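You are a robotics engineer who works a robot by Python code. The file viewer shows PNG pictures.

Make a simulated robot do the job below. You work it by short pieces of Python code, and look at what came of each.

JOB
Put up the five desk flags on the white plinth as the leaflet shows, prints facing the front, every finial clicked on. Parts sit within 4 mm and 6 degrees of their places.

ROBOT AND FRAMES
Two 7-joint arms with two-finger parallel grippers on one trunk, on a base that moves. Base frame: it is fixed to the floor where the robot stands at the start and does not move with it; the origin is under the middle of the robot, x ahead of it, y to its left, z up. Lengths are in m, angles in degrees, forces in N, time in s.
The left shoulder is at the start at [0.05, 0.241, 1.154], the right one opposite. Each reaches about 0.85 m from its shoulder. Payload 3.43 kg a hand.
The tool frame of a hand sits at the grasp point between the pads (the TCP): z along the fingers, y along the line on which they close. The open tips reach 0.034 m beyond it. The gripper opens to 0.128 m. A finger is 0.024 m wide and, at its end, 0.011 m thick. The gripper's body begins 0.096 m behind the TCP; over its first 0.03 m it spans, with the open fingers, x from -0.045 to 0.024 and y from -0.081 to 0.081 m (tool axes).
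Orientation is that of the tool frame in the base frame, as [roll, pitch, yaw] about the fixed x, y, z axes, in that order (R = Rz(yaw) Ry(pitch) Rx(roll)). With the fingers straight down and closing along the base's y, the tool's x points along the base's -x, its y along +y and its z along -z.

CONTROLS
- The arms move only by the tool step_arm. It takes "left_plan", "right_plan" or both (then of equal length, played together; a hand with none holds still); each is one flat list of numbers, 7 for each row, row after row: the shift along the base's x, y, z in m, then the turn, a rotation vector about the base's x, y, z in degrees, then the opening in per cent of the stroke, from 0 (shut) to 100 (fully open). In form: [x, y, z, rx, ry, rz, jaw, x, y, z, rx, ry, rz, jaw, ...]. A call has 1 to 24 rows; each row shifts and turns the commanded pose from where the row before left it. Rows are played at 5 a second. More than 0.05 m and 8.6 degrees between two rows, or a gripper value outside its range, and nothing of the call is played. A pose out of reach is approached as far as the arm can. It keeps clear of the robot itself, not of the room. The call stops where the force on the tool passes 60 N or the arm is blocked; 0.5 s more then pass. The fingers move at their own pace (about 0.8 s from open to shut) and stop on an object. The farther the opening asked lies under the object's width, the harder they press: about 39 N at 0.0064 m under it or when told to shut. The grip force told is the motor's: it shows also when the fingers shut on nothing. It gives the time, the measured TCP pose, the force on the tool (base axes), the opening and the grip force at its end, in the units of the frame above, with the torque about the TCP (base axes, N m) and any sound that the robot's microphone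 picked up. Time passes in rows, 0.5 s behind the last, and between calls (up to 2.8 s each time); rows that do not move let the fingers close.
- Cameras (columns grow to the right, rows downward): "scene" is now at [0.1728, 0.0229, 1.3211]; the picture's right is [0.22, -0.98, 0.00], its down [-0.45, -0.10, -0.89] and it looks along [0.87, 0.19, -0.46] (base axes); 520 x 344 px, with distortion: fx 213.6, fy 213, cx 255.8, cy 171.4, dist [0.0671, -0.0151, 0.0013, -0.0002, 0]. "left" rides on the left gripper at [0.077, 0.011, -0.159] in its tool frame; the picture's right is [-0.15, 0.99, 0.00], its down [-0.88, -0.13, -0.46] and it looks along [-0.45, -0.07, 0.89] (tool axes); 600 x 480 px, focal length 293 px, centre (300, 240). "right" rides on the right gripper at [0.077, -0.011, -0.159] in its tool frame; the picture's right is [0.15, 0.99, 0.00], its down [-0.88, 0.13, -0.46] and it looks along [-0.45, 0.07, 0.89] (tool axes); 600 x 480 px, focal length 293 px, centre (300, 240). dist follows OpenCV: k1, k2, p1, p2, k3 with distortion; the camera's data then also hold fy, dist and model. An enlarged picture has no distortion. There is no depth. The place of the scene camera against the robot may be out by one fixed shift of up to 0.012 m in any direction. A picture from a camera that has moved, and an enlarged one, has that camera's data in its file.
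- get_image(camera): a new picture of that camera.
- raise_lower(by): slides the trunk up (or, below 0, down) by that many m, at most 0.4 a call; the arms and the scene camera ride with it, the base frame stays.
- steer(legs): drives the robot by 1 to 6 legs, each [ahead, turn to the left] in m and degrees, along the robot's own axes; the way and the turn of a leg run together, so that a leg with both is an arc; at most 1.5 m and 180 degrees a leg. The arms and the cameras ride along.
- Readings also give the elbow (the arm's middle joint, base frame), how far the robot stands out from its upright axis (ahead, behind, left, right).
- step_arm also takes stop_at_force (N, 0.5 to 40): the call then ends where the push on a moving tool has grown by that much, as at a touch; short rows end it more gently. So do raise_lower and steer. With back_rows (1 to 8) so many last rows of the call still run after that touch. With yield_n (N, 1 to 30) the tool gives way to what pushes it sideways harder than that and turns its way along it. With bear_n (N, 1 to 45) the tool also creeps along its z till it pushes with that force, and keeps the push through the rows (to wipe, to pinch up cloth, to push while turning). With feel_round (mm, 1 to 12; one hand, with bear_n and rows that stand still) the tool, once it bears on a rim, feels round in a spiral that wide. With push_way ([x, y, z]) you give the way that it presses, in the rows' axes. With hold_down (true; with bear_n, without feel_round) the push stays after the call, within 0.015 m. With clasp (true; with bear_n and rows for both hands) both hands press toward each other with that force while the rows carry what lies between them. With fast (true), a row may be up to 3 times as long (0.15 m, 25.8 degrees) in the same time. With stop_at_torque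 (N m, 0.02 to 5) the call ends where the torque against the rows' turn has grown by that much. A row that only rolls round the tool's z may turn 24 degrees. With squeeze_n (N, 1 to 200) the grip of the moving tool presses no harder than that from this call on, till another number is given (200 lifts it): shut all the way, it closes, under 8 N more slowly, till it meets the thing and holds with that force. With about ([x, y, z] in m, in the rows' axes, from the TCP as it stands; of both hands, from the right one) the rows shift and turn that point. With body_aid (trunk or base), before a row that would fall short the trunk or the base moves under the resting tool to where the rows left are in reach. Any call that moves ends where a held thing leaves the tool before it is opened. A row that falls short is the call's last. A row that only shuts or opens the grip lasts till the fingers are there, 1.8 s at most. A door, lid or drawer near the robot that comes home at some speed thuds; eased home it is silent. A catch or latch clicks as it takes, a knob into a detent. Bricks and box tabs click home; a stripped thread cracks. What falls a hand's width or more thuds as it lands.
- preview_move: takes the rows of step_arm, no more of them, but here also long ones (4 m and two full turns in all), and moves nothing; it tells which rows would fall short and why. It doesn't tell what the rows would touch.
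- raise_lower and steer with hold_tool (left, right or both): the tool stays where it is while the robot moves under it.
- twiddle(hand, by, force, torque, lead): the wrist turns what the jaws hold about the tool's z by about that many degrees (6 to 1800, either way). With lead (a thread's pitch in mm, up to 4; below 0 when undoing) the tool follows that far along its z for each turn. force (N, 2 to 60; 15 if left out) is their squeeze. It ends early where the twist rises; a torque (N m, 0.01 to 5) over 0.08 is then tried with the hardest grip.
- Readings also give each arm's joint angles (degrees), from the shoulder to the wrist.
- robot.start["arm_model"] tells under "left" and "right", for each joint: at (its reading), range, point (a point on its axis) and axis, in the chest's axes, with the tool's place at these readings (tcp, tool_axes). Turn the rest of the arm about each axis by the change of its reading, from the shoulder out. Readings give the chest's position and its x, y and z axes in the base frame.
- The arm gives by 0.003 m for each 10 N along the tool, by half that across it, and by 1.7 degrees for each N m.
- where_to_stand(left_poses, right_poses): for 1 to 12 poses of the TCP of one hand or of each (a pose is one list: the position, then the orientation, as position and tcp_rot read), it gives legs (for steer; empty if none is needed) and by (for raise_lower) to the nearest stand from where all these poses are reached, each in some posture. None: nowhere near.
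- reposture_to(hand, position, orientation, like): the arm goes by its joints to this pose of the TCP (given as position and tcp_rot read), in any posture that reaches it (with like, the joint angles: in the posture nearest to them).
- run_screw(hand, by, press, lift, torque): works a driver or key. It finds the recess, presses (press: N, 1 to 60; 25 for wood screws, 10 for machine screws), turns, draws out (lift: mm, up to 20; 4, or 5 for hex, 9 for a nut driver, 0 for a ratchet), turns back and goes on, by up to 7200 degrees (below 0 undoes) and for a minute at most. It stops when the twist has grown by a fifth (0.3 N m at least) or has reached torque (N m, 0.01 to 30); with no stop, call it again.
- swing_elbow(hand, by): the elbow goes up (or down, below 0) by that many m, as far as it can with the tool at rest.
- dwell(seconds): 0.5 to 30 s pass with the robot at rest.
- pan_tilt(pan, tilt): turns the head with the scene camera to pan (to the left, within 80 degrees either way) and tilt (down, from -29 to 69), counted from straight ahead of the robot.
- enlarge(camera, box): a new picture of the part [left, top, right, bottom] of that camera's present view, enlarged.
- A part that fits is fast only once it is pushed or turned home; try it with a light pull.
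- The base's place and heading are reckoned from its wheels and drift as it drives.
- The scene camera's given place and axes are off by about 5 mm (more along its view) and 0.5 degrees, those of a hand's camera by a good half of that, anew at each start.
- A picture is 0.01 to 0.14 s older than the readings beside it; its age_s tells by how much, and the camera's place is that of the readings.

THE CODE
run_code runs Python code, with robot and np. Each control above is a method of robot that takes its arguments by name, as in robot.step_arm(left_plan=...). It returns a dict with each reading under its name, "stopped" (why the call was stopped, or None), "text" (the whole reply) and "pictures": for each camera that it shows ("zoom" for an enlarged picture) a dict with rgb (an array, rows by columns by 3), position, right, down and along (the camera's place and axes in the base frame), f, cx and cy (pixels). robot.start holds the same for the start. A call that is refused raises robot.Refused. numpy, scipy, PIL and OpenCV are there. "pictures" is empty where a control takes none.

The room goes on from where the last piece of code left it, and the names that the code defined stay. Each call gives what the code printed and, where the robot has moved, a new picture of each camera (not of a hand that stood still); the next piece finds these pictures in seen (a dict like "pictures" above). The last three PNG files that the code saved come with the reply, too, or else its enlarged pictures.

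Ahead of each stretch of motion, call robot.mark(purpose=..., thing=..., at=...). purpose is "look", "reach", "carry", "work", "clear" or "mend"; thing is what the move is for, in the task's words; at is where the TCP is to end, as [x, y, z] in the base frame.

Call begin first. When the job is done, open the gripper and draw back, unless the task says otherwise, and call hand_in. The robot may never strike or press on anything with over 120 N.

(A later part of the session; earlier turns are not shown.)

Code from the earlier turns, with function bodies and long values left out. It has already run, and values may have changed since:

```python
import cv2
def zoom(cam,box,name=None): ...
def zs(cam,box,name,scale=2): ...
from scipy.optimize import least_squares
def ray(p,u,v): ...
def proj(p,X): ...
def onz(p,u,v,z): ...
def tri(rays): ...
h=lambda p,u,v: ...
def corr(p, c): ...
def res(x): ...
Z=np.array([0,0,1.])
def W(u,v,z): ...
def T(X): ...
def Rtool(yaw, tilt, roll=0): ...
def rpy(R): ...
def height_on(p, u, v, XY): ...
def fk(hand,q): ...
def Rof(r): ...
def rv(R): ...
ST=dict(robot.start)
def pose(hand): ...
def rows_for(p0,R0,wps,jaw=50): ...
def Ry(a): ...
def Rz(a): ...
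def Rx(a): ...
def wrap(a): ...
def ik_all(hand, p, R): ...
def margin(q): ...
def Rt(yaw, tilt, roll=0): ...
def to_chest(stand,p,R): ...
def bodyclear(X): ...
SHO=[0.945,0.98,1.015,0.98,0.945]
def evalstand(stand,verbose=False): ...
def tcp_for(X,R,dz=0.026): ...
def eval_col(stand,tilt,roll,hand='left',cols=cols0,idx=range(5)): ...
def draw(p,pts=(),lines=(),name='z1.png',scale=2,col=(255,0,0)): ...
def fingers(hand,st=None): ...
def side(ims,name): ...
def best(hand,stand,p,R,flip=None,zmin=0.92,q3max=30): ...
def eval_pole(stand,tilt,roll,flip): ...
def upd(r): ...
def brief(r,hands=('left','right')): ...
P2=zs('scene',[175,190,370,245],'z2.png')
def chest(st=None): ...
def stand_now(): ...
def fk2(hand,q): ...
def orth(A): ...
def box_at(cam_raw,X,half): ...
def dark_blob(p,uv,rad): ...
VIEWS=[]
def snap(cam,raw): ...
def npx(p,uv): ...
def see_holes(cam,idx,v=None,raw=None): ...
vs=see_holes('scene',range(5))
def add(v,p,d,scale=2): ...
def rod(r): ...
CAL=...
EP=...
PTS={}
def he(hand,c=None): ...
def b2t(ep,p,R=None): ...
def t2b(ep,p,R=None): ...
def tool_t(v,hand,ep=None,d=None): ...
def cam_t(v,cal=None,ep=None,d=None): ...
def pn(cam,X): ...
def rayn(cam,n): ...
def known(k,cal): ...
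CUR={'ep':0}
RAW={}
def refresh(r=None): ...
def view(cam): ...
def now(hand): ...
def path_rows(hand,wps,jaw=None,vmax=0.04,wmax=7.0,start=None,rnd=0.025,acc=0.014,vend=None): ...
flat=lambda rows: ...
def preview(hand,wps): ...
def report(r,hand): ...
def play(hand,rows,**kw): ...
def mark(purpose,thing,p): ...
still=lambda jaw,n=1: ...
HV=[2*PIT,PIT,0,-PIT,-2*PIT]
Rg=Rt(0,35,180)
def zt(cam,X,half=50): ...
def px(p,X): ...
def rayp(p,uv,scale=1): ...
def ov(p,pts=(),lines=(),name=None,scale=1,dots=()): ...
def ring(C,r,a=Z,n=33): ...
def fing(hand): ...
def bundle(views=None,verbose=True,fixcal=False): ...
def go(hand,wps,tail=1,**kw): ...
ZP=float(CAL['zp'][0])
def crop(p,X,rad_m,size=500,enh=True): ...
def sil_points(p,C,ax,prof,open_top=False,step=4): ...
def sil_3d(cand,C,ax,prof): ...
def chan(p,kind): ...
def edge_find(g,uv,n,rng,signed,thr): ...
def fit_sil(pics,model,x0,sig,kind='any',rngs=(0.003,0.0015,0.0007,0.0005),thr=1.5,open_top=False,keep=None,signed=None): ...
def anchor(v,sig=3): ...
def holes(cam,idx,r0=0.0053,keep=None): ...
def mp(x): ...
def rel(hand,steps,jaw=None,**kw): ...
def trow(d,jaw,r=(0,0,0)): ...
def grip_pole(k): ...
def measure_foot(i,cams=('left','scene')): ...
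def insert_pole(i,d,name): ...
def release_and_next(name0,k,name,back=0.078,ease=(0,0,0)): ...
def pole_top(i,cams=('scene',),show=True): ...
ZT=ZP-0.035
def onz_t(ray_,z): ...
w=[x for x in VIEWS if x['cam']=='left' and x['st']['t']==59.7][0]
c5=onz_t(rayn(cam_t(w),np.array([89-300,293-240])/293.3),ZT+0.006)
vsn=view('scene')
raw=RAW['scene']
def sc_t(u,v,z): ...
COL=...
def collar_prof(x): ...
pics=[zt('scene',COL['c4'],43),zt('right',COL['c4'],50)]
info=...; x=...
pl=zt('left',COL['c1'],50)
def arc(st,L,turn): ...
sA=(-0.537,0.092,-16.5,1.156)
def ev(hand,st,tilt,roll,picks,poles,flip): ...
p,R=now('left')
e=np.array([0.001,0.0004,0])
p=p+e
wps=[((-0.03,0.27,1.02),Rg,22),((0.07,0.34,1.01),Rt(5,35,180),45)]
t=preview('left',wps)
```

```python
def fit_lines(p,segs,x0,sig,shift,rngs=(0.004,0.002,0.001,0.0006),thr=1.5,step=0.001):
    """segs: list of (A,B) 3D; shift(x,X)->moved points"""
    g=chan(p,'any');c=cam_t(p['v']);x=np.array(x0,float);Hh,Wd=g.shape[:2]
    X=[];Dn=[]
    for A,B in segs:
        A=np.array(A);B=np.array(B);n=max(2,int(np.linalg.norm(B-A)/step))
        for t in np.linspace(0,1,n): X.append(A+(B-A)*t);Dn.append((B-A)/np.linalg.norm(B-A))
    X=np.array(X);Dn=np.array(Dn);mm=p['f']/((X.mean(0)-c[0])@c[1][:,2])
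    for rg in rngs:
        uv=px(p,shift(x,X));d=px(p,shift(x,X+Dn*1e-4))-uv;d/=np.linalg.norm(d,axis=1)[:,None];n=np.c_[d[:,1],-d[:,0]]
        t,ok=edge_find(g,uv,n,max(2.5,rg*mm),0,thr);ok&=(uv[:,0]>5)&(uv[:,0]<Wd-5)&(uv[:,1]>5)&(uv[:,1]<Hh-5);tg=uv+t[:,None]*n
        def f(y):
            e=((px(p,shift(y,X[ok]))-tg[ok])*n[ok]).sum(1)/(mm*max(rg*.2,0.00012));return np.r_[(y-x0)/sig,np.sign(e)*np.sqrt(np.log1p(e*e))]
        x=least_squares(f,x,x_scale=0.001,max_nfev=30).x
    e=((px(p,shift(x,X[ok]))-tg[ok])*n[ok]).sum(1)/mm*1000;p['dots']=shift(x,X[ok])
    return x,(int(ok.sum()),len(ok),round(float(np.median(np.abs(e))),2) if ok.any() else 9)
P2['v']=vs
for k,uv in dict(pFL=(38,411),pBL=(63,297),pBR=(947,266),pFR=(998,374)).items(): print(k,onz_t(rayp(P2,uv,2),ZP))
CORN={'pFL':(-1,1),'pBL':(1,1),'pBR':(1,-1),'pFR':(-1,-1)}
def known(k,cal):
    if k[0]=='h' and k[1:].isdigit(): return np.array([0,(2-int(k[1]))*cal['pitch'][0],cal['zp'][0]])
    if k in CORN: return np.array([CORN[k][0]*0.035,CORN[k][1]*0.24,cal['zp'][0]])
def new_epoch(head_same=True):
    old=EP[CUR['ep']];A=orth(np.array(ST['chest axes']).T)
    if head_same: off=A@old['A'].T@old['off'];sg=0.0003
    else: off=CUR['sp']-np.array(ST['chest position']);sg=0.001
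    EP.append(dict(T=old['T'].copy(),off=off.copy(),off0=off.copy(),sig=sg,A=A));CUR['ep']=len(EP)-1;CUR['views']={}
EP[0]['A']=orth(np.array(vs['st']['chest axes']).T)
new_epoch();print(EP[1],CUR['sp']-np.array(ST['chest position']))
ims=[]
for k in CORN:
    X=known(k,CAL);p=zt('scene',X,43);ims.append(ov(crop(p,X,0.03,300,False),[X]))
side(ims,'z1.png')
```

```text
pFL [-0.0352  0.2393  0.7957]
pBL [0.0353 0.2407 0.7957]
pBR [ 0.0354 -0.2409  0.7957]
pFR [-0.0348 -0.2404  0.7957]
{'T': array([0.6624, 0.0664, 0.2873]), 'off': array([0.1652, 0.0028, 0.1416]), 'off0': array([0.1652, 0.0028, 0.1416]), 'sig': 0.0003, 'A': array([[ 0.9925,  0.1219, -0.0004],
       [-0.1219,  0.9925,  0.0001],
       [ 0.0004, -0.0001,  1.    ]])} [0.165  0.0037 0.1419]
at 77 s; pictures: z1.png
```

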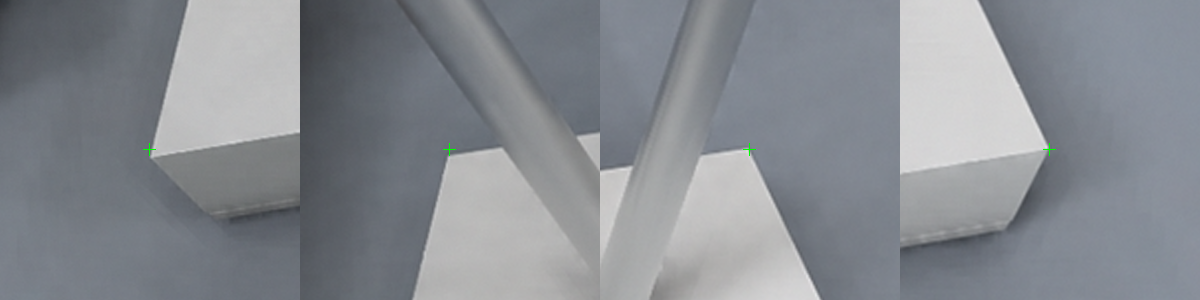

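```python
def corners(cam,keys,L=0.022,rngs=(0.004,0.002,0.001,0.0006)):
    v=view(cam);out=[]
    for k in keys:
        X=known(k,CAL);su,sv=CORN[k];p=zt(cam,X,50 if cam!='scene' else 43)
        x,info=fit_lines(p,[(X-[su*0.002,0,0],X-[su*L,0,0]),(X-[0,sv*0.002,0],X-[0,sv*L,0])],[0,0],[0.005,0.005],lambda x,P:P+[x[0],x[1],0],rngs=rngs)
        good=info[0]>0.75*info[1] and info[2]<0.12;print(cam,k,(x*1000).round(2),info,good);out.append(p)
        if good: v['obs'][k]=pn(cam_t(v),X+[x[0],x[1],0])
    return out
CPROF=[(0,0.016),(0.008,0.016),(0.00801,0.010),(0.014,0.010)]
def gold(cam,k,X,prof,rngs=(0.008,0.004,0.002,0.001,0.0006),keep=None,store=True):
    v=view(cam);p=zt(cam,X+[0,0,prof[-1][0]/2],50 if cam!='scene' else 43)
    x,info=fit_sil([p],lambda x:(X+[x[0],x[1],0],Z,prof),[0,0],[0.01,0.01],kind='gold',rngs=rngs,thr=2,keep=keep)
    Y=X+[x[0],x[1],0];print(cam,k,Y,info)
    if store and info[0][1] is not None and info[0][1]<0.3: v['obs'][k]=pn(cam_t(v),Y)
    return Y,p
corners('scene',list(CORN));corners('right',['pFR','pBR'])
ims=[]
for k in('c1','c2','c3'):
    for cam in('scene','left'):
        Y,p=gold(cam,k,COL[k],CPROF);ims.append(ov(crop(p,Y+[0,0,.007],0.025,200,False),dots=p['dots']))
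for cam in('scene','right'): Y,p=gold(cam,'c4',COL['c4'],CPROF)
side(ims,'z1.png')
bundle(verbose=True)
for k in('c1','c2','c3','c4'):print(k,PTS[k])
```

```text
scene pFL [-1.5 -0.3] (38, 38, 0.04) True
scene pBL [-1.18  0.04] (30, 38, 0.04) True
scene pBR [0.41 0.2 ] (31, 38, 0.03) True
scene pFR [0.18 0.05] (38, 38, 0.03) True
right pFR [2.55 1.4 ] (38, 38, 0.03) True
right pBR [3.29 1.66] (38, 38, 0.03) True
scene c1 [0.3368 0.2932 0.7607] [(163, 0.17)]
left c1 [0.337  0.2944 0.7607] [(164, 0.1)]
scene c2 [0.3091 0.2192 0.7607] [(167, 0.17)]
left c2 [0.3091 0.2208 0.7607] [(163, 0.1)]
scene c3 [0.4214 0.1841 0.7607] [(164, 0.17)]
left c3 [0.4209 0.1851 0.7607] [(161, 0.1)]
scene c4 [-0.0405 -0.5261  0.7607] [(167, 0.11)]
right c4 [-0.0381 -0.5268  0.7607] [(159, 0.09)]
scene 4.3 rms 0.42 d [ 0. -0.  0.] [-0.   -0.01 -0.  ]
left 4.3 rms 0.21 d [ 0.1 -0.1  0. ] [-0.01 -0.01 -0.  ]
right 4.3 rms 0.21 d [0.1 0.  0.1] [ 0.02 -0.03 -0.01]
scene 6.6 rms 0.63 d [ 0. -0. -0.] [-0. -0. -0.]
left 6.6 rms 0.35 d [0.1 0.  0.5] [-0.01 -0.02 -0.02]
right 6.6 rms 0.31 d [-0.   0.2  0.2] [ 0.04 -0.02  0.03]
left 8.5 rms 0.14 d [1.  0.5 0.3] [-0.05 -0.02  0.02]
left 10.6 rms 0.36 d [-0.3 -0.3 -0.4] [-0.02  0.03  0.01]
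scene 10.6 rms 0.21 d [ 0.  0. -0.] [0. 0. 0.]
left 15.7 rms 0.15 d [ 0.2 -0.1  0.1] [-0.01 -0.01  0.  ]
scene 15.7 rms 0.15 d [-0.  0. -0.] [0. 0. 0.]
left 26.0 rms 0.22 d [ 0.   0.3 -0.2] [ 0.03 -0.    0.  ]
left 31.3 rms 0.36 d [-0.2  0.5 -0.2] [0.04 0.01 0.  ]
scene 31.3 rms 0.12 d [-0.  0. -0.] [ 0.  0. -0.]
right 31.3 rms 0.07 d [ 0.  -0.1 -0. ] [-0.01  0.   -0.01]
left 44.7 rms 0.35 d [-0.  -0.6  0.1] [-0.04  0.    0.  ]
scene 44.7 rms 0.08 d [-0.  0. -0.] [0. 0. 0.]
right 44.7 rms 0.2 d [ 0.1 -0.1 -0.1] [-0.03  0.   -0.04]
left 56.5 rms 0.09 d [-0.1 -0.  -0.1] [-0.    0.01 -0.  ]
scene 56.5 rms 0.11 d [0. 0. 0.] [ 0. -0.  0.]
left 59.7 rms 0.23 d [-0.   0.4  0.1] [0.02 0.   0.  ]
left 68.2 rms 0.03 d [-0. -0. -0.] [-0.  0.  0.]
scene 68.2 rms 0.25 d [-0.  0. -0.] [0. 0. 0.]
scene 77.1 rms 0.33 d [0. 0. 0.] [-0.  0.  0.]
right 77.1 rms 0.42 d [-0.2  0.  -0.2] [-0.01  0.04  0.03]
left 77.1 rms 0.17 d [ 0.1 -0.1  0.1] [-0.01 -0.02 -0.  ]
cost 38.6 ('left', array([ 2.5,  0.9, -1.8]), array([-0.25, -0.07,  0.06])) ('right', array([2.3, 1.7, 1.4]), array([0.01, 0.17, 0.21])) ('scene', array([ 5.9, -5.1, 11.5]), array([-0.19, -0.03,  0.08]))
[0.0117 0.0338 0.0011] [0.098] [0.797] [(array([0.6619, 0.0665, 0.2909]), array([0.    , 0.0001, 0.0001]))]
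c1 [0.3395 0.2928 0.7595]
c2 [0.3116 0.219  0.7591]
c3 [0.4226 0.1828 0.7601]
c4 [-0.0417 -0.5266  0.7618]
at 77 s; pictures: z1.png
```

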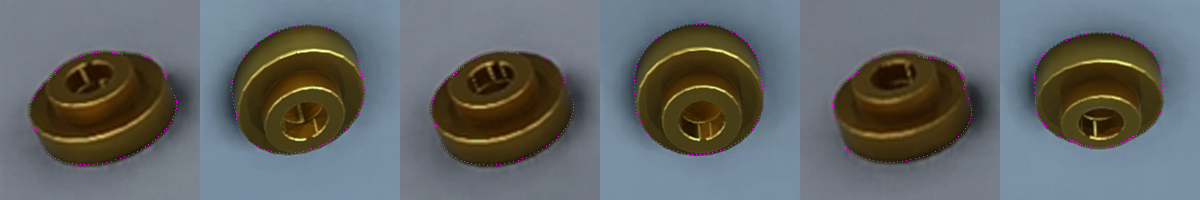

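```python
ZP=float(CAL['zp'][0]);ZT=ZP-0.035
for k in('c1','c2','c3','c4'):
    w=[x for x in VIEWS if k in x['obs'] and x['cam']!='scene'][-1];COL[k]=onz_t(rayn(cam_t(w),w['obs'][k]),ZT)
print(COL)
def low_grasp(C,R,h=0.001,fw=0.001):
    # TCP so that the pads' lowest corner is h above C's level, and C lies fw ahead of that corner
    f=R[:,2]*[1,1,0];f/=np.linalg.norm(f);s=-np.sign(R[2,0]);corner=R@np.array([s*0.0117,0,0.034])
    return C-fw*f+[0,0,h]-corner
Rc=Rt(0,35,180);g=low_grasp(COL['c2'],Rc)
wps=[(g+[-0.02,0,0.08],Rc,45),(g+[0,0,0.012],Rc)]
print(preview('left',wps+[(g,Rc),(g+[-0.05,0,0.29],Rc),((-0.01,HV[3],1.06),Rt(-15,35,180)),((-0.01,HV[3],0.83),Rt(-15,35,180))]))
mark('reach','collar',g)
r=go('left',wps,vmax=0.035,vend=0.006)
Y,pc=gold('left','c2',COL['c2'],CPROF,store=False)
ov(pc,[COL['c2']],fing('left'),dots=pc['dots'],name='z1.png')
```

```text
{'c1': array([0.3372, 0.2925, 0.762 ]), 'c2': array([0.3092, 0.2193, 0.762 ]), 'c3': array([0.4205, 0.1832, 0.762 ]), 'c4': array([-0.0416, -0.5267,  0.762 ]), 'c5': array([ 0.3805, -0.4557,  0.7607])}
every row is in reach
t 79.4 stop: None {"left joints allow a turn about the tool's z of": [60.0, -320.0]} 
  p [0.2999 0.2198 0.8097] F [ 0.2 -0.9  0.1] M [ 0.04 -0.   -0.02] w 0.0577 0.1 q [60.7, 58.7, -75.7, 83.4, -134.2, 56.4, -119.7] zc 1.1559
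  rows 10 err mm [1.6 0.5 0.1] deg [-0.06  0.16 -0.13]
left c2 [0.3078 0.219  0.762 ] [(195, 0.08)]
at 79 s; pictures: scene, left, z1.png
```

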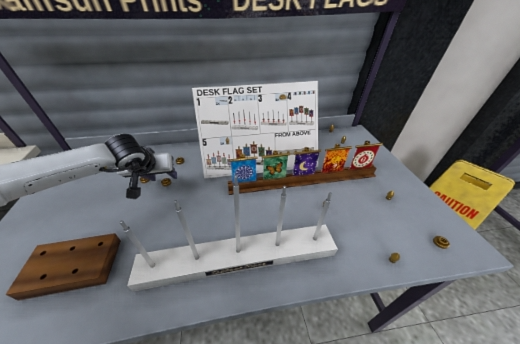

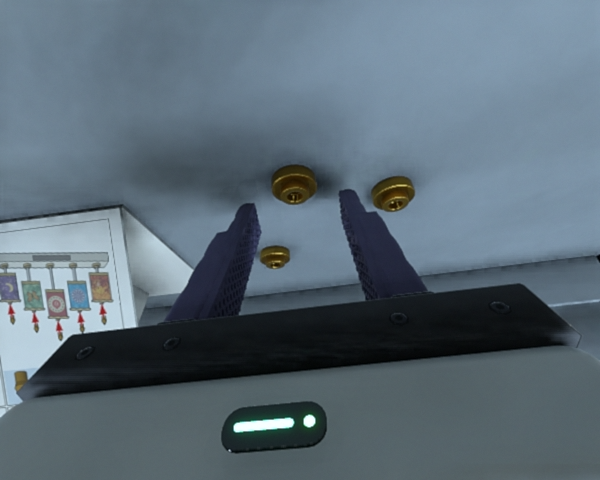

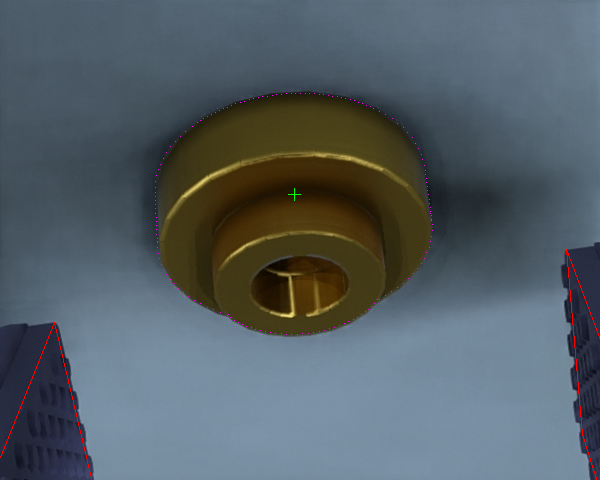

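```python
v=view('left');v['obs']['c2']=pn(cam_t(v),Y)
w=[x for x in VIEWS if 'c2' in x['obs'] and x['cam']=='left'];print(tri([rayn(cam_t(x),x['obs']['c2']) for x in w]))
x,info=fit_sil([pc],lambda x:(Y+x[:3],Z,[(0,x[3]),(x[4],x[3]),(x[4]+1e-5,x[5]),(x[6],x[5])]),[0,0,0,0.016,0.008,0.010,0.014],[.003,.003,.0001,.001,.001,.001,.001],kind='gold',rngs=(0.001,0.0006),thr=2);print(x,info)
g=low_grasp(Y,Rc);p,R=now('left');d=g-p
r=rel('left',[(d[0],d[1],-0.005),(0,0,-0.003),(0,0,-0.002),(0,0,-0.002),(0,0,-0.002),(0,0,-0.002),(0,0,-0.002),(0,0,-0.002)],stop_at_force=3)
p,R=now('left');print('corner',p+R@[0.0117,0,0.034],ZT)
```

```text
(array([0.3117, 0.2188, 0.7588]), [np.float64(0.00018824466963903192), np.float64(0.00018824466963896741)])
[-0.0003  0.     -0.      0.0157  0.0085  0.0098  0.0144] [(193, 0.03)]
t 81.4 stop: stopped in row 8 (left hand): the force on the tool changed by as much as was asked; the commanded pose now lies on the row's line, as far along as the tool got {"left joints allow a turn about the tool's z of": [60.0, -320.0], 'stopped in row 8 (left hand)': "the force on the tool changed by as much as was asked; the commanded pose now lies on the row's line, as far along as the tool got"} 
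  p [0.2946 0.2173 0.7948] F [ 0.3 -0.3 -0.3] M [-0.01  0.03 -0.01] w 0.0578 0.1 q [59.2, 58.1, -76.2, 83.3, -135.9, 55.4, -117.8] zc 1.1559
corner [0.3043 0.2173 0.7602] 0.7619763939800194
at 81 s; pictures: scene, left
```

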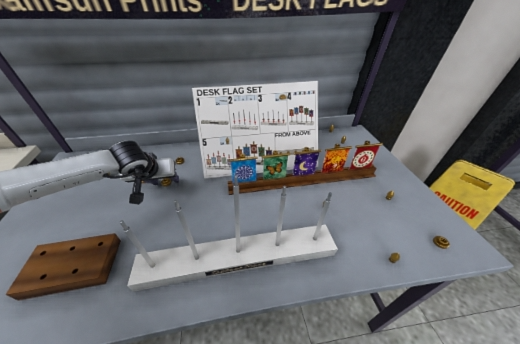

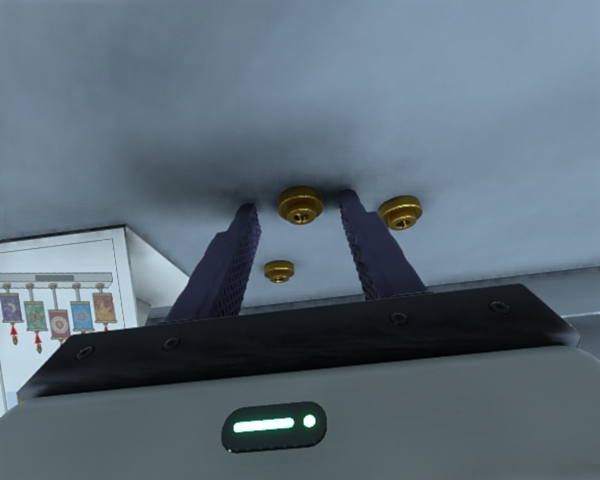

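```python
ZTL=0.7597;CPROF=[(0,0.016),(0.0083,0.016),(0.00831,0.010),(0.0143,0.010)]
Y,pc=gold('left','c2',np.array([0.3105,0.219,ZTL]),CPROF,rngs=(0.003,0.0015,0.0006))
g=low_grasp(Y,Rc,h=0.0012);p,R=now('left');d=g-p;print(d)
r=play('left',trow(d,45)+still(0,1))
def in_hand(hand,C,prof,sigz=0.0005,rngs=(0.003,0.0015,0.0008,0.0005),tilt=False,keep=None):
    p,R=now(hand);pc=zt(hand,C+[0,0,prof[-1][0]/2],50)
    def md(x):
        ax=np.array([x[3],x[4],1.]);return C+x[:3],ax/np.linalg.norm(ax),prof
    s=0.03 if tilt else 1e-5
    x,info=fit_sil([pc],md,[0,0,0,0,0],[.004,.004,sigz,s,s],kind='gold',rngs=rngs,thr=2,keep=keep)
    Cn,ax,_=md(x);print('in hand: tool',R.T@(Cn-p),'x',x,info)
    return dict(c=R.T@(Cn-p),ax=R.T@ax),pc
held,pc=in_hand('left',Y,CPROF)
ov(pc,[],fing('left'),dots=pc['dots'],name='z1.png')
```

```text
left c2 [0.3098 0.2191 0.7597] [(197, 0.06)]
[0.0043 0.0018 0.0006]
t 82.7 stop: None {"left joints allow a turn about the tool's z of": [60.0, -320.0]} 
  p [0.2997 0.2186 0.7962] F [0.3 0.6 1.1] M [ 0.    0.   -0.01] w 0.0288 38.8 q [59.6, 57.7, -76.1, 82.0, -135.2, 55.1, -119.0] zc 1.1559
in hand: tool [ 0.0143 -0.0002  0.0338] x [-0.0026 -0.0006  0.0005 -0.      0.    ] [(180, 0.08)]
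at 83 s; pictures: scene, left, z1.png
```

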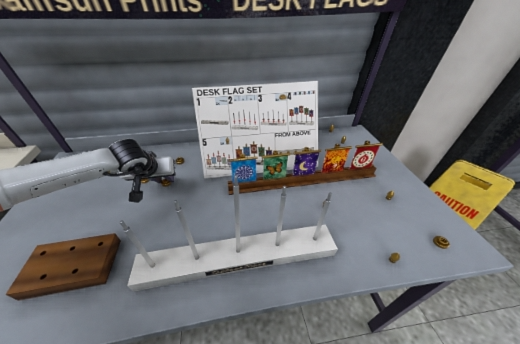

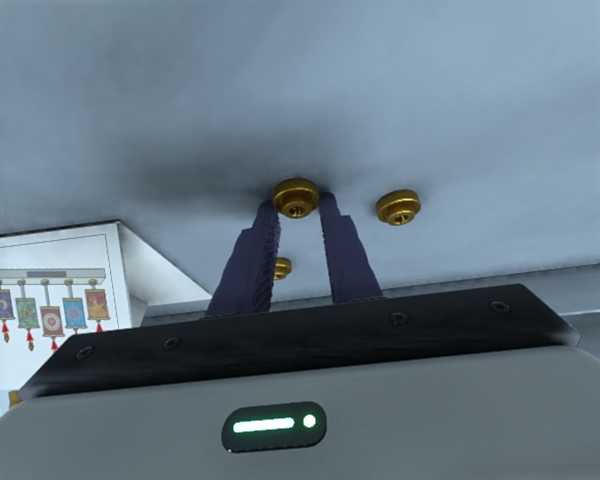

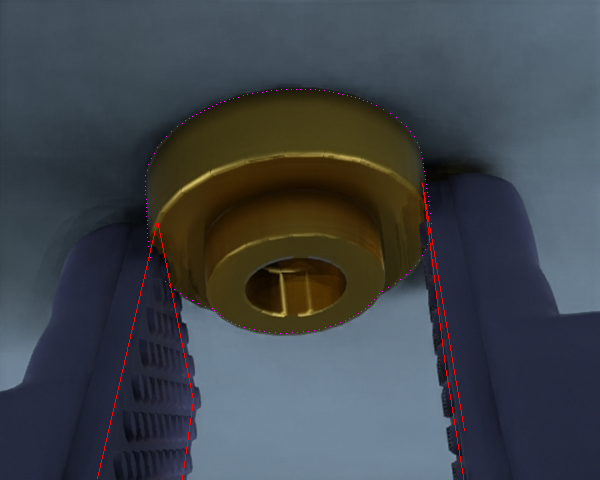

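```python
PL=[0.18,0.215,0.25,0.215,0.18];TIPL=0.0235
def pole_geo(i,off,dz=0):
    F=known('h%d'%i,CAL)-[0,0,0.03];S=F+[off[0],off[1],PL[i]+dz];ax=(S-F)/np.linalg.norm(S-F);return S,ax
PPROF=[(TIPL,0.0015),(TIPL-0.0006,0.0022),(TIPL-0.0025,0.003),(0.0001,0.003),(0,0.0047),(-0.0004,0.005),(-0.03,0.005)]
POFF=[np.zeros(2) for i in range(5)];POFF[2]=np.array([0.003,-0.007])
def pole_fit(i,cams,sigz=1e-5,rngs=(0.003,0.0015,0.0008,0.0005),store=True,keep=None,o=None):
    o=POFF[i].copy() if o is None else np.array(o);S,ax=pole_geo(i,o);pics=[zt(c,S,43 if c=='scene' else 50) for c in cams]
    x,info=fit_sil(pics,lambda x:(*pole_geo(i,o+x[:2],x[2]),PPROF),[0,0,0],[.005,.005,sigz],open_top=True,rngs=rngs,thr=2,keep=keep)
    print('pole',i,cams,'off mm',((o+x[:2])*1000).round(2),'dz',round(x[2]*1000,2),info)
    if store: POFF[i]=o+x[:2]
    S,ax=pole_geo(i,o+x[:2],x[2]);return S,pics
print(gold('left','c1',np.r_[COL['c1'][:2],ZTL],CPROF)[0])
corners('scene',['pFL','pFR']);anchor(view('scene'),1)
ims=[]
for i in range(5):
    S,pics=pole_fit(i,['scene']);ims.append(ov(crop(pics[0],S+[0,0,.005],0.022,240,False),[S],dots=pics[0]['dots']))
side(ims,'z1.png')
```

```text
left c1 [0.3378 0.2924 0.7597] [(197, 0.07)]
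[0.3378 0.2924 0.7597]
scene pFL [-0.11 -0.03] (38, 38, 0.02) True
scene pFR [ 0.   -0.02] (38, 38, 0.03) True
pole 0 ['scene'] off mm [-0.47  0.44] dz 0.0 [(253, 0.12)]
pole 1 ['scene'] off mm [-0.45  0.  ] dz -0.0 [(268, 0.13)]
pole 2 ['scene'] off mm [ 5.13 -8.61] dz -0.0 [(274, 0.14)]
pole 3 ['scene'] off mm [ 0.04 -0.19] dz -0.0 [(273, 0.11)]
pole 4 ['scene'] off mm [-0.43 -0.39] dz 0.0 [(266, 0.13)]
at 83 s; pictures: z1.png
```

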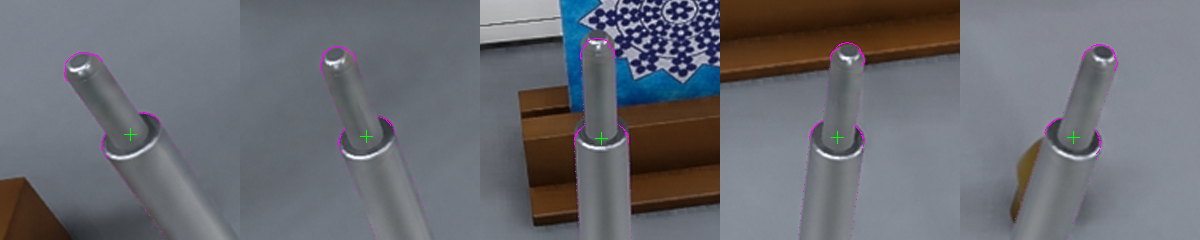

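```python
def tip_of(i): S,ax=pole_geo(i,POFF[i]);return S+TIPL*ax
def tcp_at(C,R,h=None): return np.array(C)-R@(h or held)['c']
def level(R,h=None):
    w=np.cross(R@(h or held)['ax'],Z);return rod(w)@R
p,R=now('left');Rp=level(Rz(np.radians(-15))@R);tg=tcp_at(tip_of(3)+[0,0,0.016],Rp)
wps=[(p+[-0.005,0,0.05],R),((0.20,0.17,1.10),R),((0.03,-0.04,1.11),Rp),(tg,Rp)]
t=preview('left',wps+[(tcp_at(known('h3',CAL),Rp),Rp)]);print(t)
if 'every' in t:
    mark('carry','collar',tcp_at(known('h3',CAL),Rp))
    r=go('left',wps,vmax=0.045,rnd=0.05,vend=0.006)
    p,R=now('left');C=p+R@held['c']
    h2,pc=in_hand('left',C,CPROF,sigz=0.003,tilt=True);print(held,h2)
    ov(pc,[tip_of(3)],fing('left'),dots=pc['dots'],name='z1.png')
```

```text
every row is in reach
t 86.9 stop: None {"left joints allow a turn about the tool's z of": [100.0, -250.0]} 
  p [-0.007  -0.0936  1.0564] F [-0.3  0.3  0. ] M [ 0.   -0.02 -0.02] w 0.0288 38.8 q [108.5, 17.6, -89.1, 115.2, -105.1, 98.0, -75.6] zc 1.1557
  rows 20 err mm [ 0.2  2.6 -1. ] deg [-0.05 -0.32  0.29]
in hand: tool [ 0.0134 -0.0005  0.0361] x [ 0.0019 -0.0008 -0.0013 -0.0263  0.0184] [(182, 0.07)]
{'c': array([ 0.0143, -0.0002,  0.0338]), 'ax': array([-0.5701,  0.0003, -0.8216])} {'c': array([ 0.0134, -0.0005,  0.0361]), 'ax': array([-0.5497,  0.012 , -0.8353])}
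at 87 s; pictures: scene, left, z1.png
```

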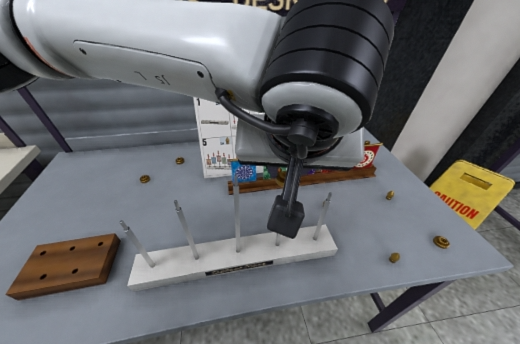

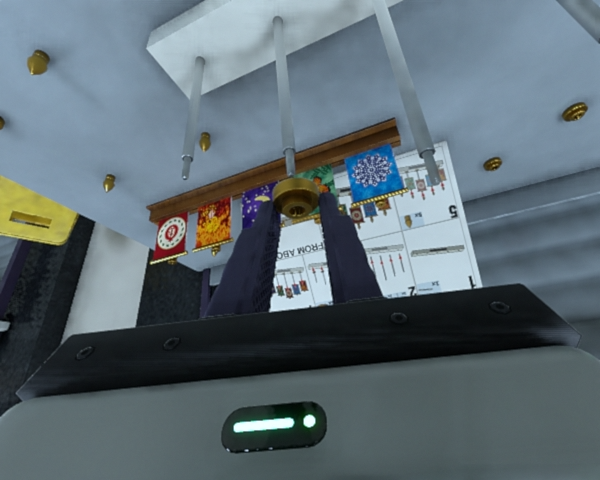

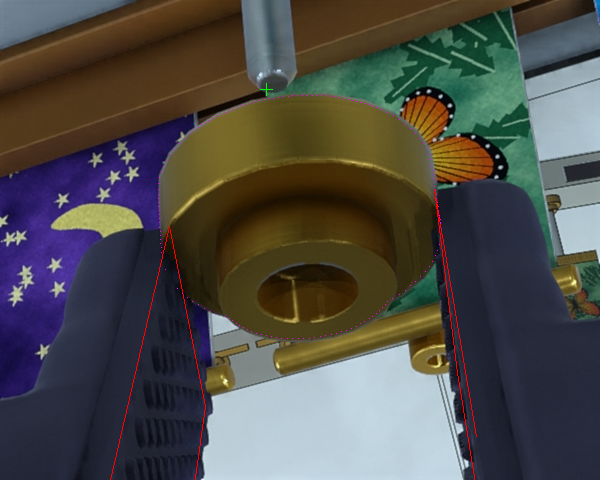

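```python
PID=[0]*5
def pname(i): return 'S%d_%d'%(i,PID[i])
def see_pole(cam,i,**kw):
    # store the shoulder centre as a landmark
    S,pics=pole_fit(i,[cam],store=False,**kw);v=view(cam);v['obs'][pname(i)]=pn(cam_t(v),S);return S,pics[0]
w=[x for x in VIEWS if x['cam']=='scene' and x['st']['t']==82.7][0]
for i in range(5):
    PTS[pname(i)]=pole_geo(i,POFF[i])[0];w['obs'][pname(i)]=pn(cam_t(w),PTS[pname(i)])
corners('left',['pFR','pBR']);ims=[]
for i in(2,3,4):
    S,q=see_pole('left',i);ims.append(ov(crop(q,S+[0,0,.005],0.022,300,False),[S],dots=q['dots']))
side(ims,'z1.png')
bundle(verbose=False);print(view('left')['d'])
for i in(2,3,4):print(PTS[pname(i)]-pole_geo(i,[0,0])[0])
p,R=now('left');print(p+R@held['c']-tip_of(3))
```

```text
left pFR [0.79 0.94] (38, 38, 0.02) True
left pBR [0.89 0.79] (29, 38, 0.02) True
pole 2 ['left'] off mm [ 6.95 -8.29] dz -0.0 [(374, 0.08)]
pole 3 ['left'] off mm [0.08 0.69] dz -0.0 [(338, 0.07)]
pole 4 ['left'] off mm [-0.35  0.87] dz -0.0 [(319, 0.12)]
cost 43.3 ('left', array([ 2.4,  1. , -1.9]), array([-0.19, -0.09,  0.03])) ('right', array([2.2, 1.6, 1.3]), array([0.03, 0.19, 0.2 ])) ('scene', array([ 5.6, -6.3, 12.3]), array([-0.31, -0.03,  0.08]))
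[0.0117 0.0338 0.0012] [0.098] [0.7968] [(array([0.6622, 0.067 , 0.2908]), array([0.0001, 0.0001, 0.    ]))]
[-0.0001 -0.0001 -0.0001 -0.0007  0.0003  0.0002]
[ 0.005  -0.0089  0.0011]
[ 0.0069 -0.0026 -0.0076]
[ 0.0007 -0.0015 -0.0018]
[-0.0002  0.0021  0.0152]
at 87 s; pictures: z1.png
```

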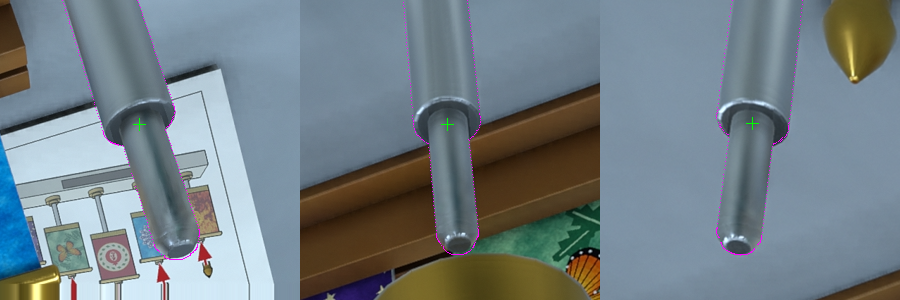

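```python
def known(k,cal):
    if k[0]=='h' and k[1:].isdigit(): return np.array([0,(2-int(k[1]))*cal['pitch'][0],cal['zp'][0]])
    if k[0]=='V' and k[1:].isdigit(): return np.array([0,(2-int(k[1]))*cal['pitch'][0],cal['zp'][0]-0.03+PL[int(k[1])]])
    if k in CORN: return np.array([CORN[k][0]*0.035,CORN[k][1]*0.24,cal['zp'][0]])
for w in VIEWS:
    for i in(0,1,3,4):
        if 'S%d_0'%i in w['obs']: w['obs']['V%d'%i]=w['obs'].pop('S%d_0'%i)
for i in(0,1,3,4): POFF[i]=np.zeros(2);PTS.pop('S%d_0'%i,None)
bundle(verbose=False);ZP=float(CAL['zp'][0]);print(PTS['S2_0']-pole_geo(2,[0,0])[0])
anchor(view('left'),3);v=view('left');print(v['d'],{k:((pn(cam_t(v),known(k,CAL))-n)*250).round(2) for k,n in v['obs'].items() if known(k,CAL) is not None})
held['c']=np.array([0.0141,-0.0003,0.0343])
p,R=now('left');print(p+R@held['c']-tip_of(3),R@held['ax'])
```

```text
cost 59.7 ('left', array([ 2. ,  1.1, -1.9]), array([-0.11, -0.11,  0.01])) ('right', array([2.1, 1.6, 1.4]), array([0.06, 0.2 , 0.2 ])) ('scene', array([ 5.3, -6.3, 12.2]), array([-0.33, -0.01,  0.08]))
[0.0117 0.0338 0.0011] [0.098] [0.7968] [(array([0.6619, 0.0669, 0.2907]), array([0.0001, 0.0001, 0.    ]))]
[ 0.0056 -0.0089  0.001 ]
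[ 0.0002 -0.0001  0.0001 -0.0004  0.0035  0.0034] {'pFR': array([ 0.08, -0.1 ]), 'pBR': array([-0.1 ,  0.02]), 'V3': array([-0.11, -0.04]), 'V4': array([0.11, 0.15])}
[0.0008 0.0016 0.0151] [-0.0021  0.0012  1.    ]
at 87 s; pictures: none, as the robot has not moved
```

```python
d=p+R@held['c']-tip_of(3)
mark('work','collar down the fourth pole',tcp_at(known('h3',CAL),R))
r=rel('left',[(-d[0],-d[1],-0.005)]+[(0,0,-0.005)]*10,stop_at_force=4)
p,R=now('left');print(p+R@held['c']-pole_geo(3,[0,0])[0])
pc=zt('left',p+R@held['c'],60);ov(pc,[tip_of(3)],name='z1.png')
```

```text
t 89.4 stop: stopped in row 10 (left hand): the force on the tool changed by as much as was asked; the commanded pose now lies on the row's line, as far along as the tool got {"left joints allow a turn about the tool's z of": [100.0, -250.0], 'stopped in row 10 (left hand)': "the force on the tool changed by as much as was asked; the commanded pose now lies on the row's line, as far along as the tool got"} 
  p [-0.0075 -0.0985  1.0176] F [ 0.6 -0.4  0.2] M [0.   0.   0.01] w 0.0288 38.9 q [104.9, 16.6, -93.0, 116.2, -110.0, 95.7, -72.8] zc 1.1558
[ 0.0003 -0.0028 -0.0004]
at 89 s; pictures: scene, left, z1.png
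```

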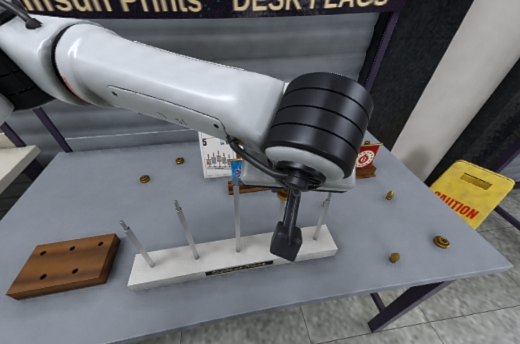

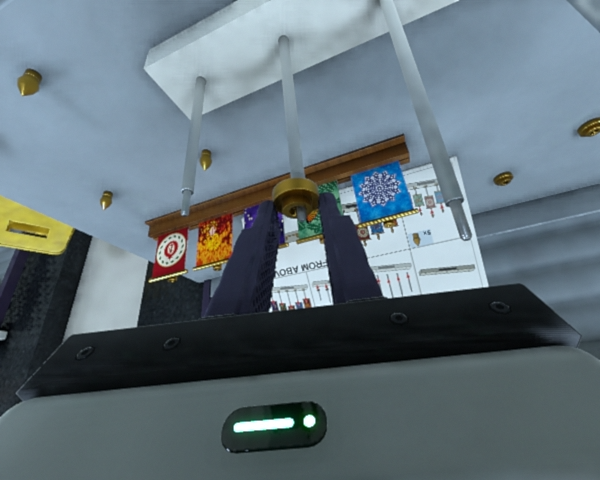

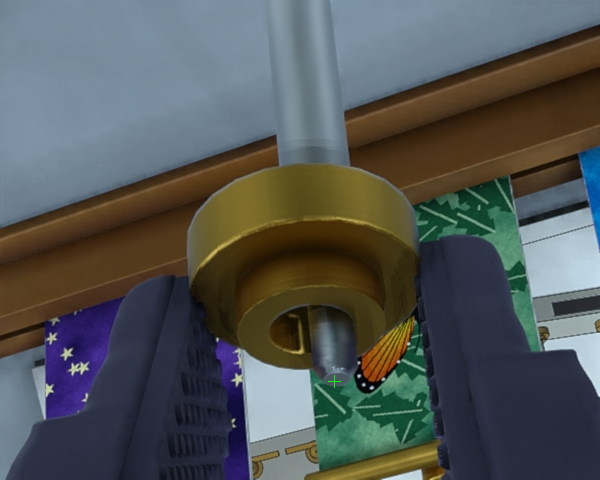

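```python
def loc(hand,cs,vs_,sig=3):
    if cs: corners(hand,cs)
    v=view(hand)
    for i in vs_:
        S,pics=pole_fit(i,[hand],store=False);v['obs']['V%d'%i if not POFF[i].any() else pname(i)]=pn(cam_t(v),S)
    anchor(v,sig);print('d',(v['d'][:3]*1000).round(1),np.degrees(v['d'][3:]).round(2))
POFF[2]=(PTS['S2_0']-pole_geo(2,[0,0])[0])[:2]
loc('left',['pFR','pBR'],[4,2])
p,R=now('left');C=p+R@held['c'];print('collar',C-pole_geo(3,[0,0])[0])
def hide_collar(C):
    def keep(p,X3,uv):
        m=np.zeros(p['rgb'].shape[:2],np.uint8)
        P=np.vstack([px(p,ring(C+[0,0,z],r_+0.0008)) for z,r_ in CPROF]);cv2.fillConvexPoly(m,cv2.convexHull(P.astype(np.int32)),1)
        return m[np.clip(uv[:,1].astype(int),0,m.shape[0]-1),np.clip(uv[:,0].astype(int),0,m.shape[1]-1)]==0
    return keep
S,pics=pole_fit(3,['left'],store=False,keep=hide_collar(C),rngs=(0.0015,0.0008,0.0005))
print('collar - shoulder',C-S)
ov(pics[0],[S,S+[0,0,TIPL]],[ring(C+[0,0,0.0143],0.0055),ring(C,0.016)],dots=pics[0]['dots'],name='z1.png')
```

```text
left pFR [-0.19  0.01] (38, 38, 0.02) True
left pBR [-0.12 -0.12] (29, 38, 0.01) True
pole 4 ['left'] off mm [-0.59 -0.32] dz -0.0 [(335, 0.07)]
pole 2 ['left'] off mm [ 6.83 -9.01] dz -0.0 [(348, 0.08)]
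d [0.7 0.5 0. ] [-0.08  0.14 -0.04]
collar [ 0.0009 -0.0024 -0.0003]
pole 3 ['left'] off mm [2.18 0.22] dz 0.0 [(141, 0.07)]
collar - shoulder [-0.0013 -0.0026 -0.0003]
at 89 s; pictures: z1.png
```

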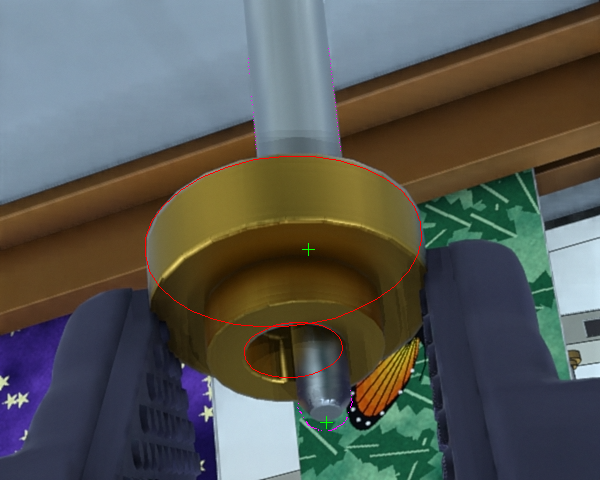

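```python
r=rel('left',[(-0.0004,0.0014,0.0015),(-0.0003,0.0013,0.0),(0,0,-0.002),(0,0,-0.002),(0,0,-0.003),(0,0,-0.004),(0,0,-0.005),(0,0,-0.005)],stop_at_force=4)
p,R=now('left');print(p+R@held['c']-pole_geo(3,[0,0])[0])
pc=zt('left',p+R@held['c'],60);ov(pc,[tip_of(3)],name='z1.png')
```

```text
t 90.9 stop: stopped in row 5 (left hand): the force on the tool changed by as much as was asked; the commanded pose now lies on the row's line, as far along as the tool got {"left joints allow a turn about the tool's z of": [100.0, -250.0], 'stopped in row 5 (left hand)': "the force on the tool changed by as much as was asked; the commanded pose now lies on the row's line, as far along as the tool got"} 
  p [-0.0089 -0.0951  1.0169] F [-0.3 -0.3  0.5] M [-0.02 -0.04  0.  ] w 0.0288 39.0 q [104.9, 17.0, -93.0, 117.0, -109.9, 95.9, -72.4] zc 1.1558
[-0.0011  0.0006 -0.0011]
at 91 s; pictures: scene, z1.png
```

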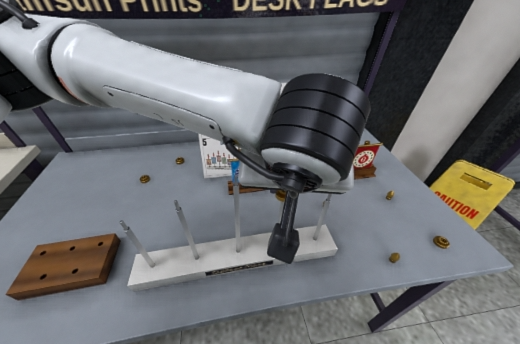

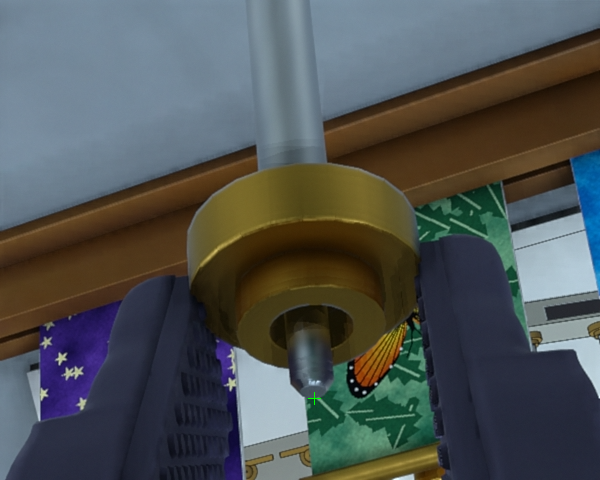

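```python
loc('left',['pFR','pBR'],[4])
S4=known('V4',CAL);q=zt('left',S4,50)
def pp(x): return [(x[0],x[1]),(x[0]-x[2],x[3]),(0.0001,x[3]),(0,x[4]-0.0003),(-0.0004,x[4]),(-0.03,x[4])]
x,info=fit_sil([q],lambda x:(S4+[x[0],x[1],0],Z,pp(x[2:])),[0,0,0.023,0.0018,0.0018,0.003,0.005],[.002,.002,.001,.001,.001,.0005,.0005],open_top=True,rngs=(0.001,0.0006,0.0004),thr=2);print(x*1000,info)
p,R=now('left');C=p+R@held['c'];pc=zt('left',C+[0,0,0.012],50)
side([ov(crop(q,S4+[0,0,.01],0.016,500,False),dots=q['dots']),ov(crop(pc,C+[0,0,.014],0.016,500,False),[C+[0,0,0.0143]],[ring(C+[0,0,0.0143],0.0055),ring(C+[0,0,0.0143],0.010)])],'z1.png')
print(C-known('V3',CAL))
```

```text
left pFR [-0.47  1.09] (38, 38, 0.01) True
left pBR [-0.6   1.02] (30, 38, 0.03) True
pole 4 ['left'] off mm [-1.28  0.9 ] dz -0.0 [(328, 0.07)]
d [0.6 0.1 0.7] [-0.14  0.12 -0.02]
[ 0.1596 -0.1869 23.0156  1.806   1.7849  3.0098  4.9639] [(288, 0.03)]
[-0.0007  0.0006 -0.0004]
at 91 s; pictures: z1.png
```

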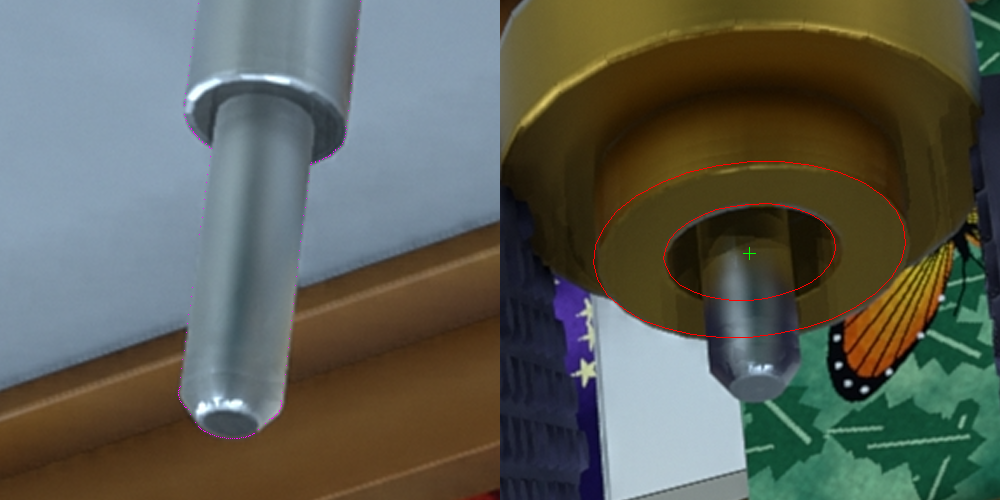

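```python
TIPL=0.023;PPROF=[(TIPL,0.0018),(TIPL-0.0018,0.003),(0.0001,0.003),(0,0.0046),(-0.0004,0.005),(-0.03,0.005)]
cc=crop(pc,C+[0,0,.014],0.016,500,False)
for dz in(0,0.0004,0.001):
    tp=onz_t(rayp(cc,(257.5,386.5)),C[2]+0.023+dz);bc=onz_t(rayp(cc,(252,255)),C[2]+0.0143)
    print(dz,'bore-tip',(bc-tp)[:2]*1000,'tip off',(tp-known('V3',CAL))[:2]*1000)
x,info=fit_sil([pc],lambda x:(C+[x[0],x[1],0],Z,[(0,0.016),(x[2],0.016),(x[2]+1e-5,0.01),(x[3],0.01)]),[0,0,0.0083,0.0143],[.003,.003,.001,.001],kind='any',rngs=(0.001,0.0006),thr=3);print(x*1000,info)
```

```text
0 bore-tip [-1.6132  1.0052] tip off [ 1.1274 -0.3176]
0.0004 bore-tip [-0.9933  0.7842] tip off [ 0.5075 -0.0966]
0.001 bore-tip [-0.0634  0.4527] tip off [-0.4224  0.2349]
[-0.36    0.3083  8.9482 14.8931] [(178, 0.06)]
at 91 s; pictures: none, as the robot has not moved
```

```python
r=rel('left',[(0.0005,-0.0004,0.001),(0.0005,-0.0003,0.0),(0,0,-0.002),(0,0,-0.002),(0,0,-0.003),(0,0,-0.004),(0,0,-0.005),(0,0,-0.005)],stop_at_force=4)
p,R=now('left');print(p+R@held['c']-pole_geo(3,[0,0])[0])
pc=zt('left',p+R@held['c'],60);ov(pc,[tip_of(3)],name='z1.png')
```

```text
t 92.5 stop: stopped in row 5 (left hand): the force on the tool changed by as much as was asked; the commanded pose now lies on the row's line, as far along as the tool got {"left joints allow a turn about the tool's z of": [100.0, -250.0], 'stopped in row 5 (left hand)': "the force on the tool changed by as much as was asked; the commanded pose now lies on the row's line, as far along as the tool got"} 
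  p [-0.0084 -0.0952  1.0171] F [-0.8  0.   1.1] M [-0.01 -0.04 -0.02] w 0.0288 38.9 q [104.9, 17.1, -93.0, 117.0, -110.0, 95.8, -72.6] zc 1.1558
[-0.0006  0.0005 -0.0009]
at 92 s; pictures: scene, z1.png
```

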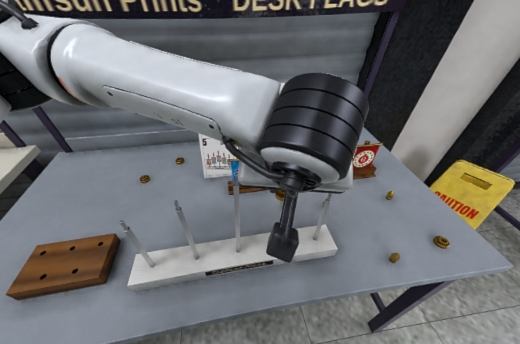

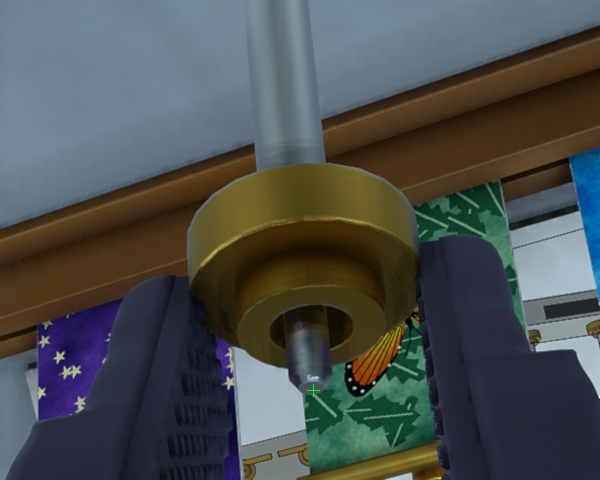

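```python
loc('left',['pFR','pBR'],[4])
p,R=now('left');C=p+R@held['c'];pc=zt('left',C+[0,0,0.012],50);ps=zt('scene',C,43)
cc=crop(pc,C+[0,0,.014],0.016,500,False)
side([ov(cc,[C+[0,0,0.0143]]),ov(crop(ps,C,0.025,500,False),[C],[ring(C,0.016)])],'z1.png');print(C-known('V3',CAL))
```

```text
left pFR [-0.97  0.37] (38, 38, 0.02) True
left pBR [-1.06  0.16] (29, 38, 0.03) True
pole 4 ['left'] off mm [-1.5  -0.04] dz -0.0 [(288, 0.06)]
d [1.  0.8 0.3] [-0.15  0.11  0.05]
[ 0.0003  0.0011 -0.0005]
at 92 s; pictures: z1.png
```

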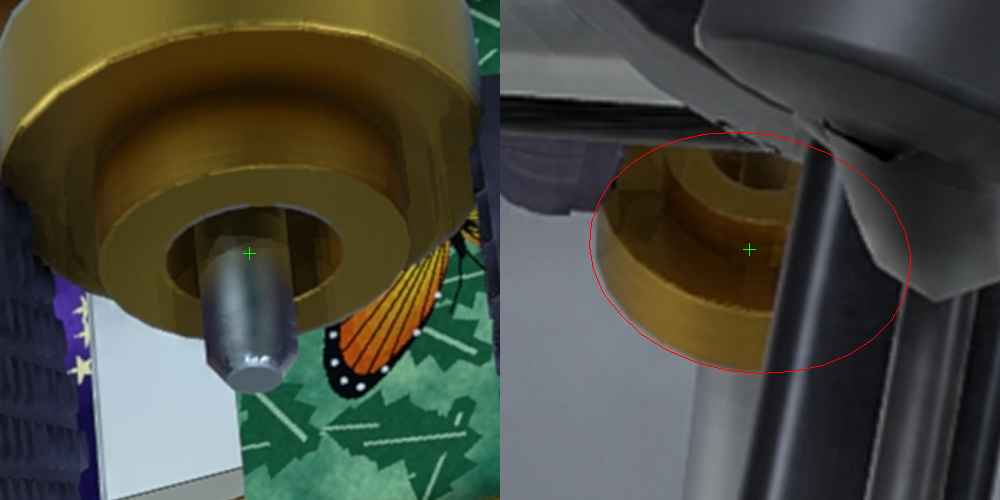

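```python
for dz in(0,0.0005):
    tp=onz_t(rayp(cc,(253.5,377.5)),C[2]+0.023+dz);bc=onz_t(rayp(cc,(253.5,255)),C[2]+0.0143)
    print(dz,'bore-tip',(bc-tp)[:2]*1000,'tip off',(tp-known('V3',CAL))[:2]*1000)
r=rel('left',[(-0.0002,-0.0005,0.0015),(-0.0001,-0.0004,0.0),(0,0,-0.002),(0,0,-0.002),(0,0,-0.003),(0,0,-0.004),(0,0,-0.005),(0,0,-0.005)],stop_at_force=8)
p,R=now('left');print(p+R@held['c']-pole_geo(3,[0,0])[0])
C=p+R@held['c'];pc=zt('left',C+[0,0,0.012],50);cc=crop(pc,C+[0,0,.014],0.016,500,False);ov(cc,name='z1.png')
```

```text
0 bore-tip [-0.4288  0.8937] tip off [0.9805 0.3605]
0.0005 bore-tip [0.3426 0.6165] tip off [0.2091 0.6377]
t 94.2 stop: stopped in row 6 (left hand): the force on the tool changed by as much as was asked; the commanded pose now lies on the row's line, as far along as the tool got {"left joints allow a turn about the tool's z of": [100.0, -250.0], 'stopped in row 6 (left hand)': "the force on the tool changed by as much as was asked; the commanded pose now lies on the row's line, as far along as the tool got"} 
  p [-0.0076 -0.0964  1.0174] F [0.4 0.1 0.6] M [-0.01  0.   -0.01] w 0.0288 38.8 q [104.9, 16.9, -93.0, 116.6, -110.0, 95.8, -72.6] zc 1.1557
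[ 0.0003 -0.0008 -0.0006]
at 94 s; pictures: scene, z1.png
```

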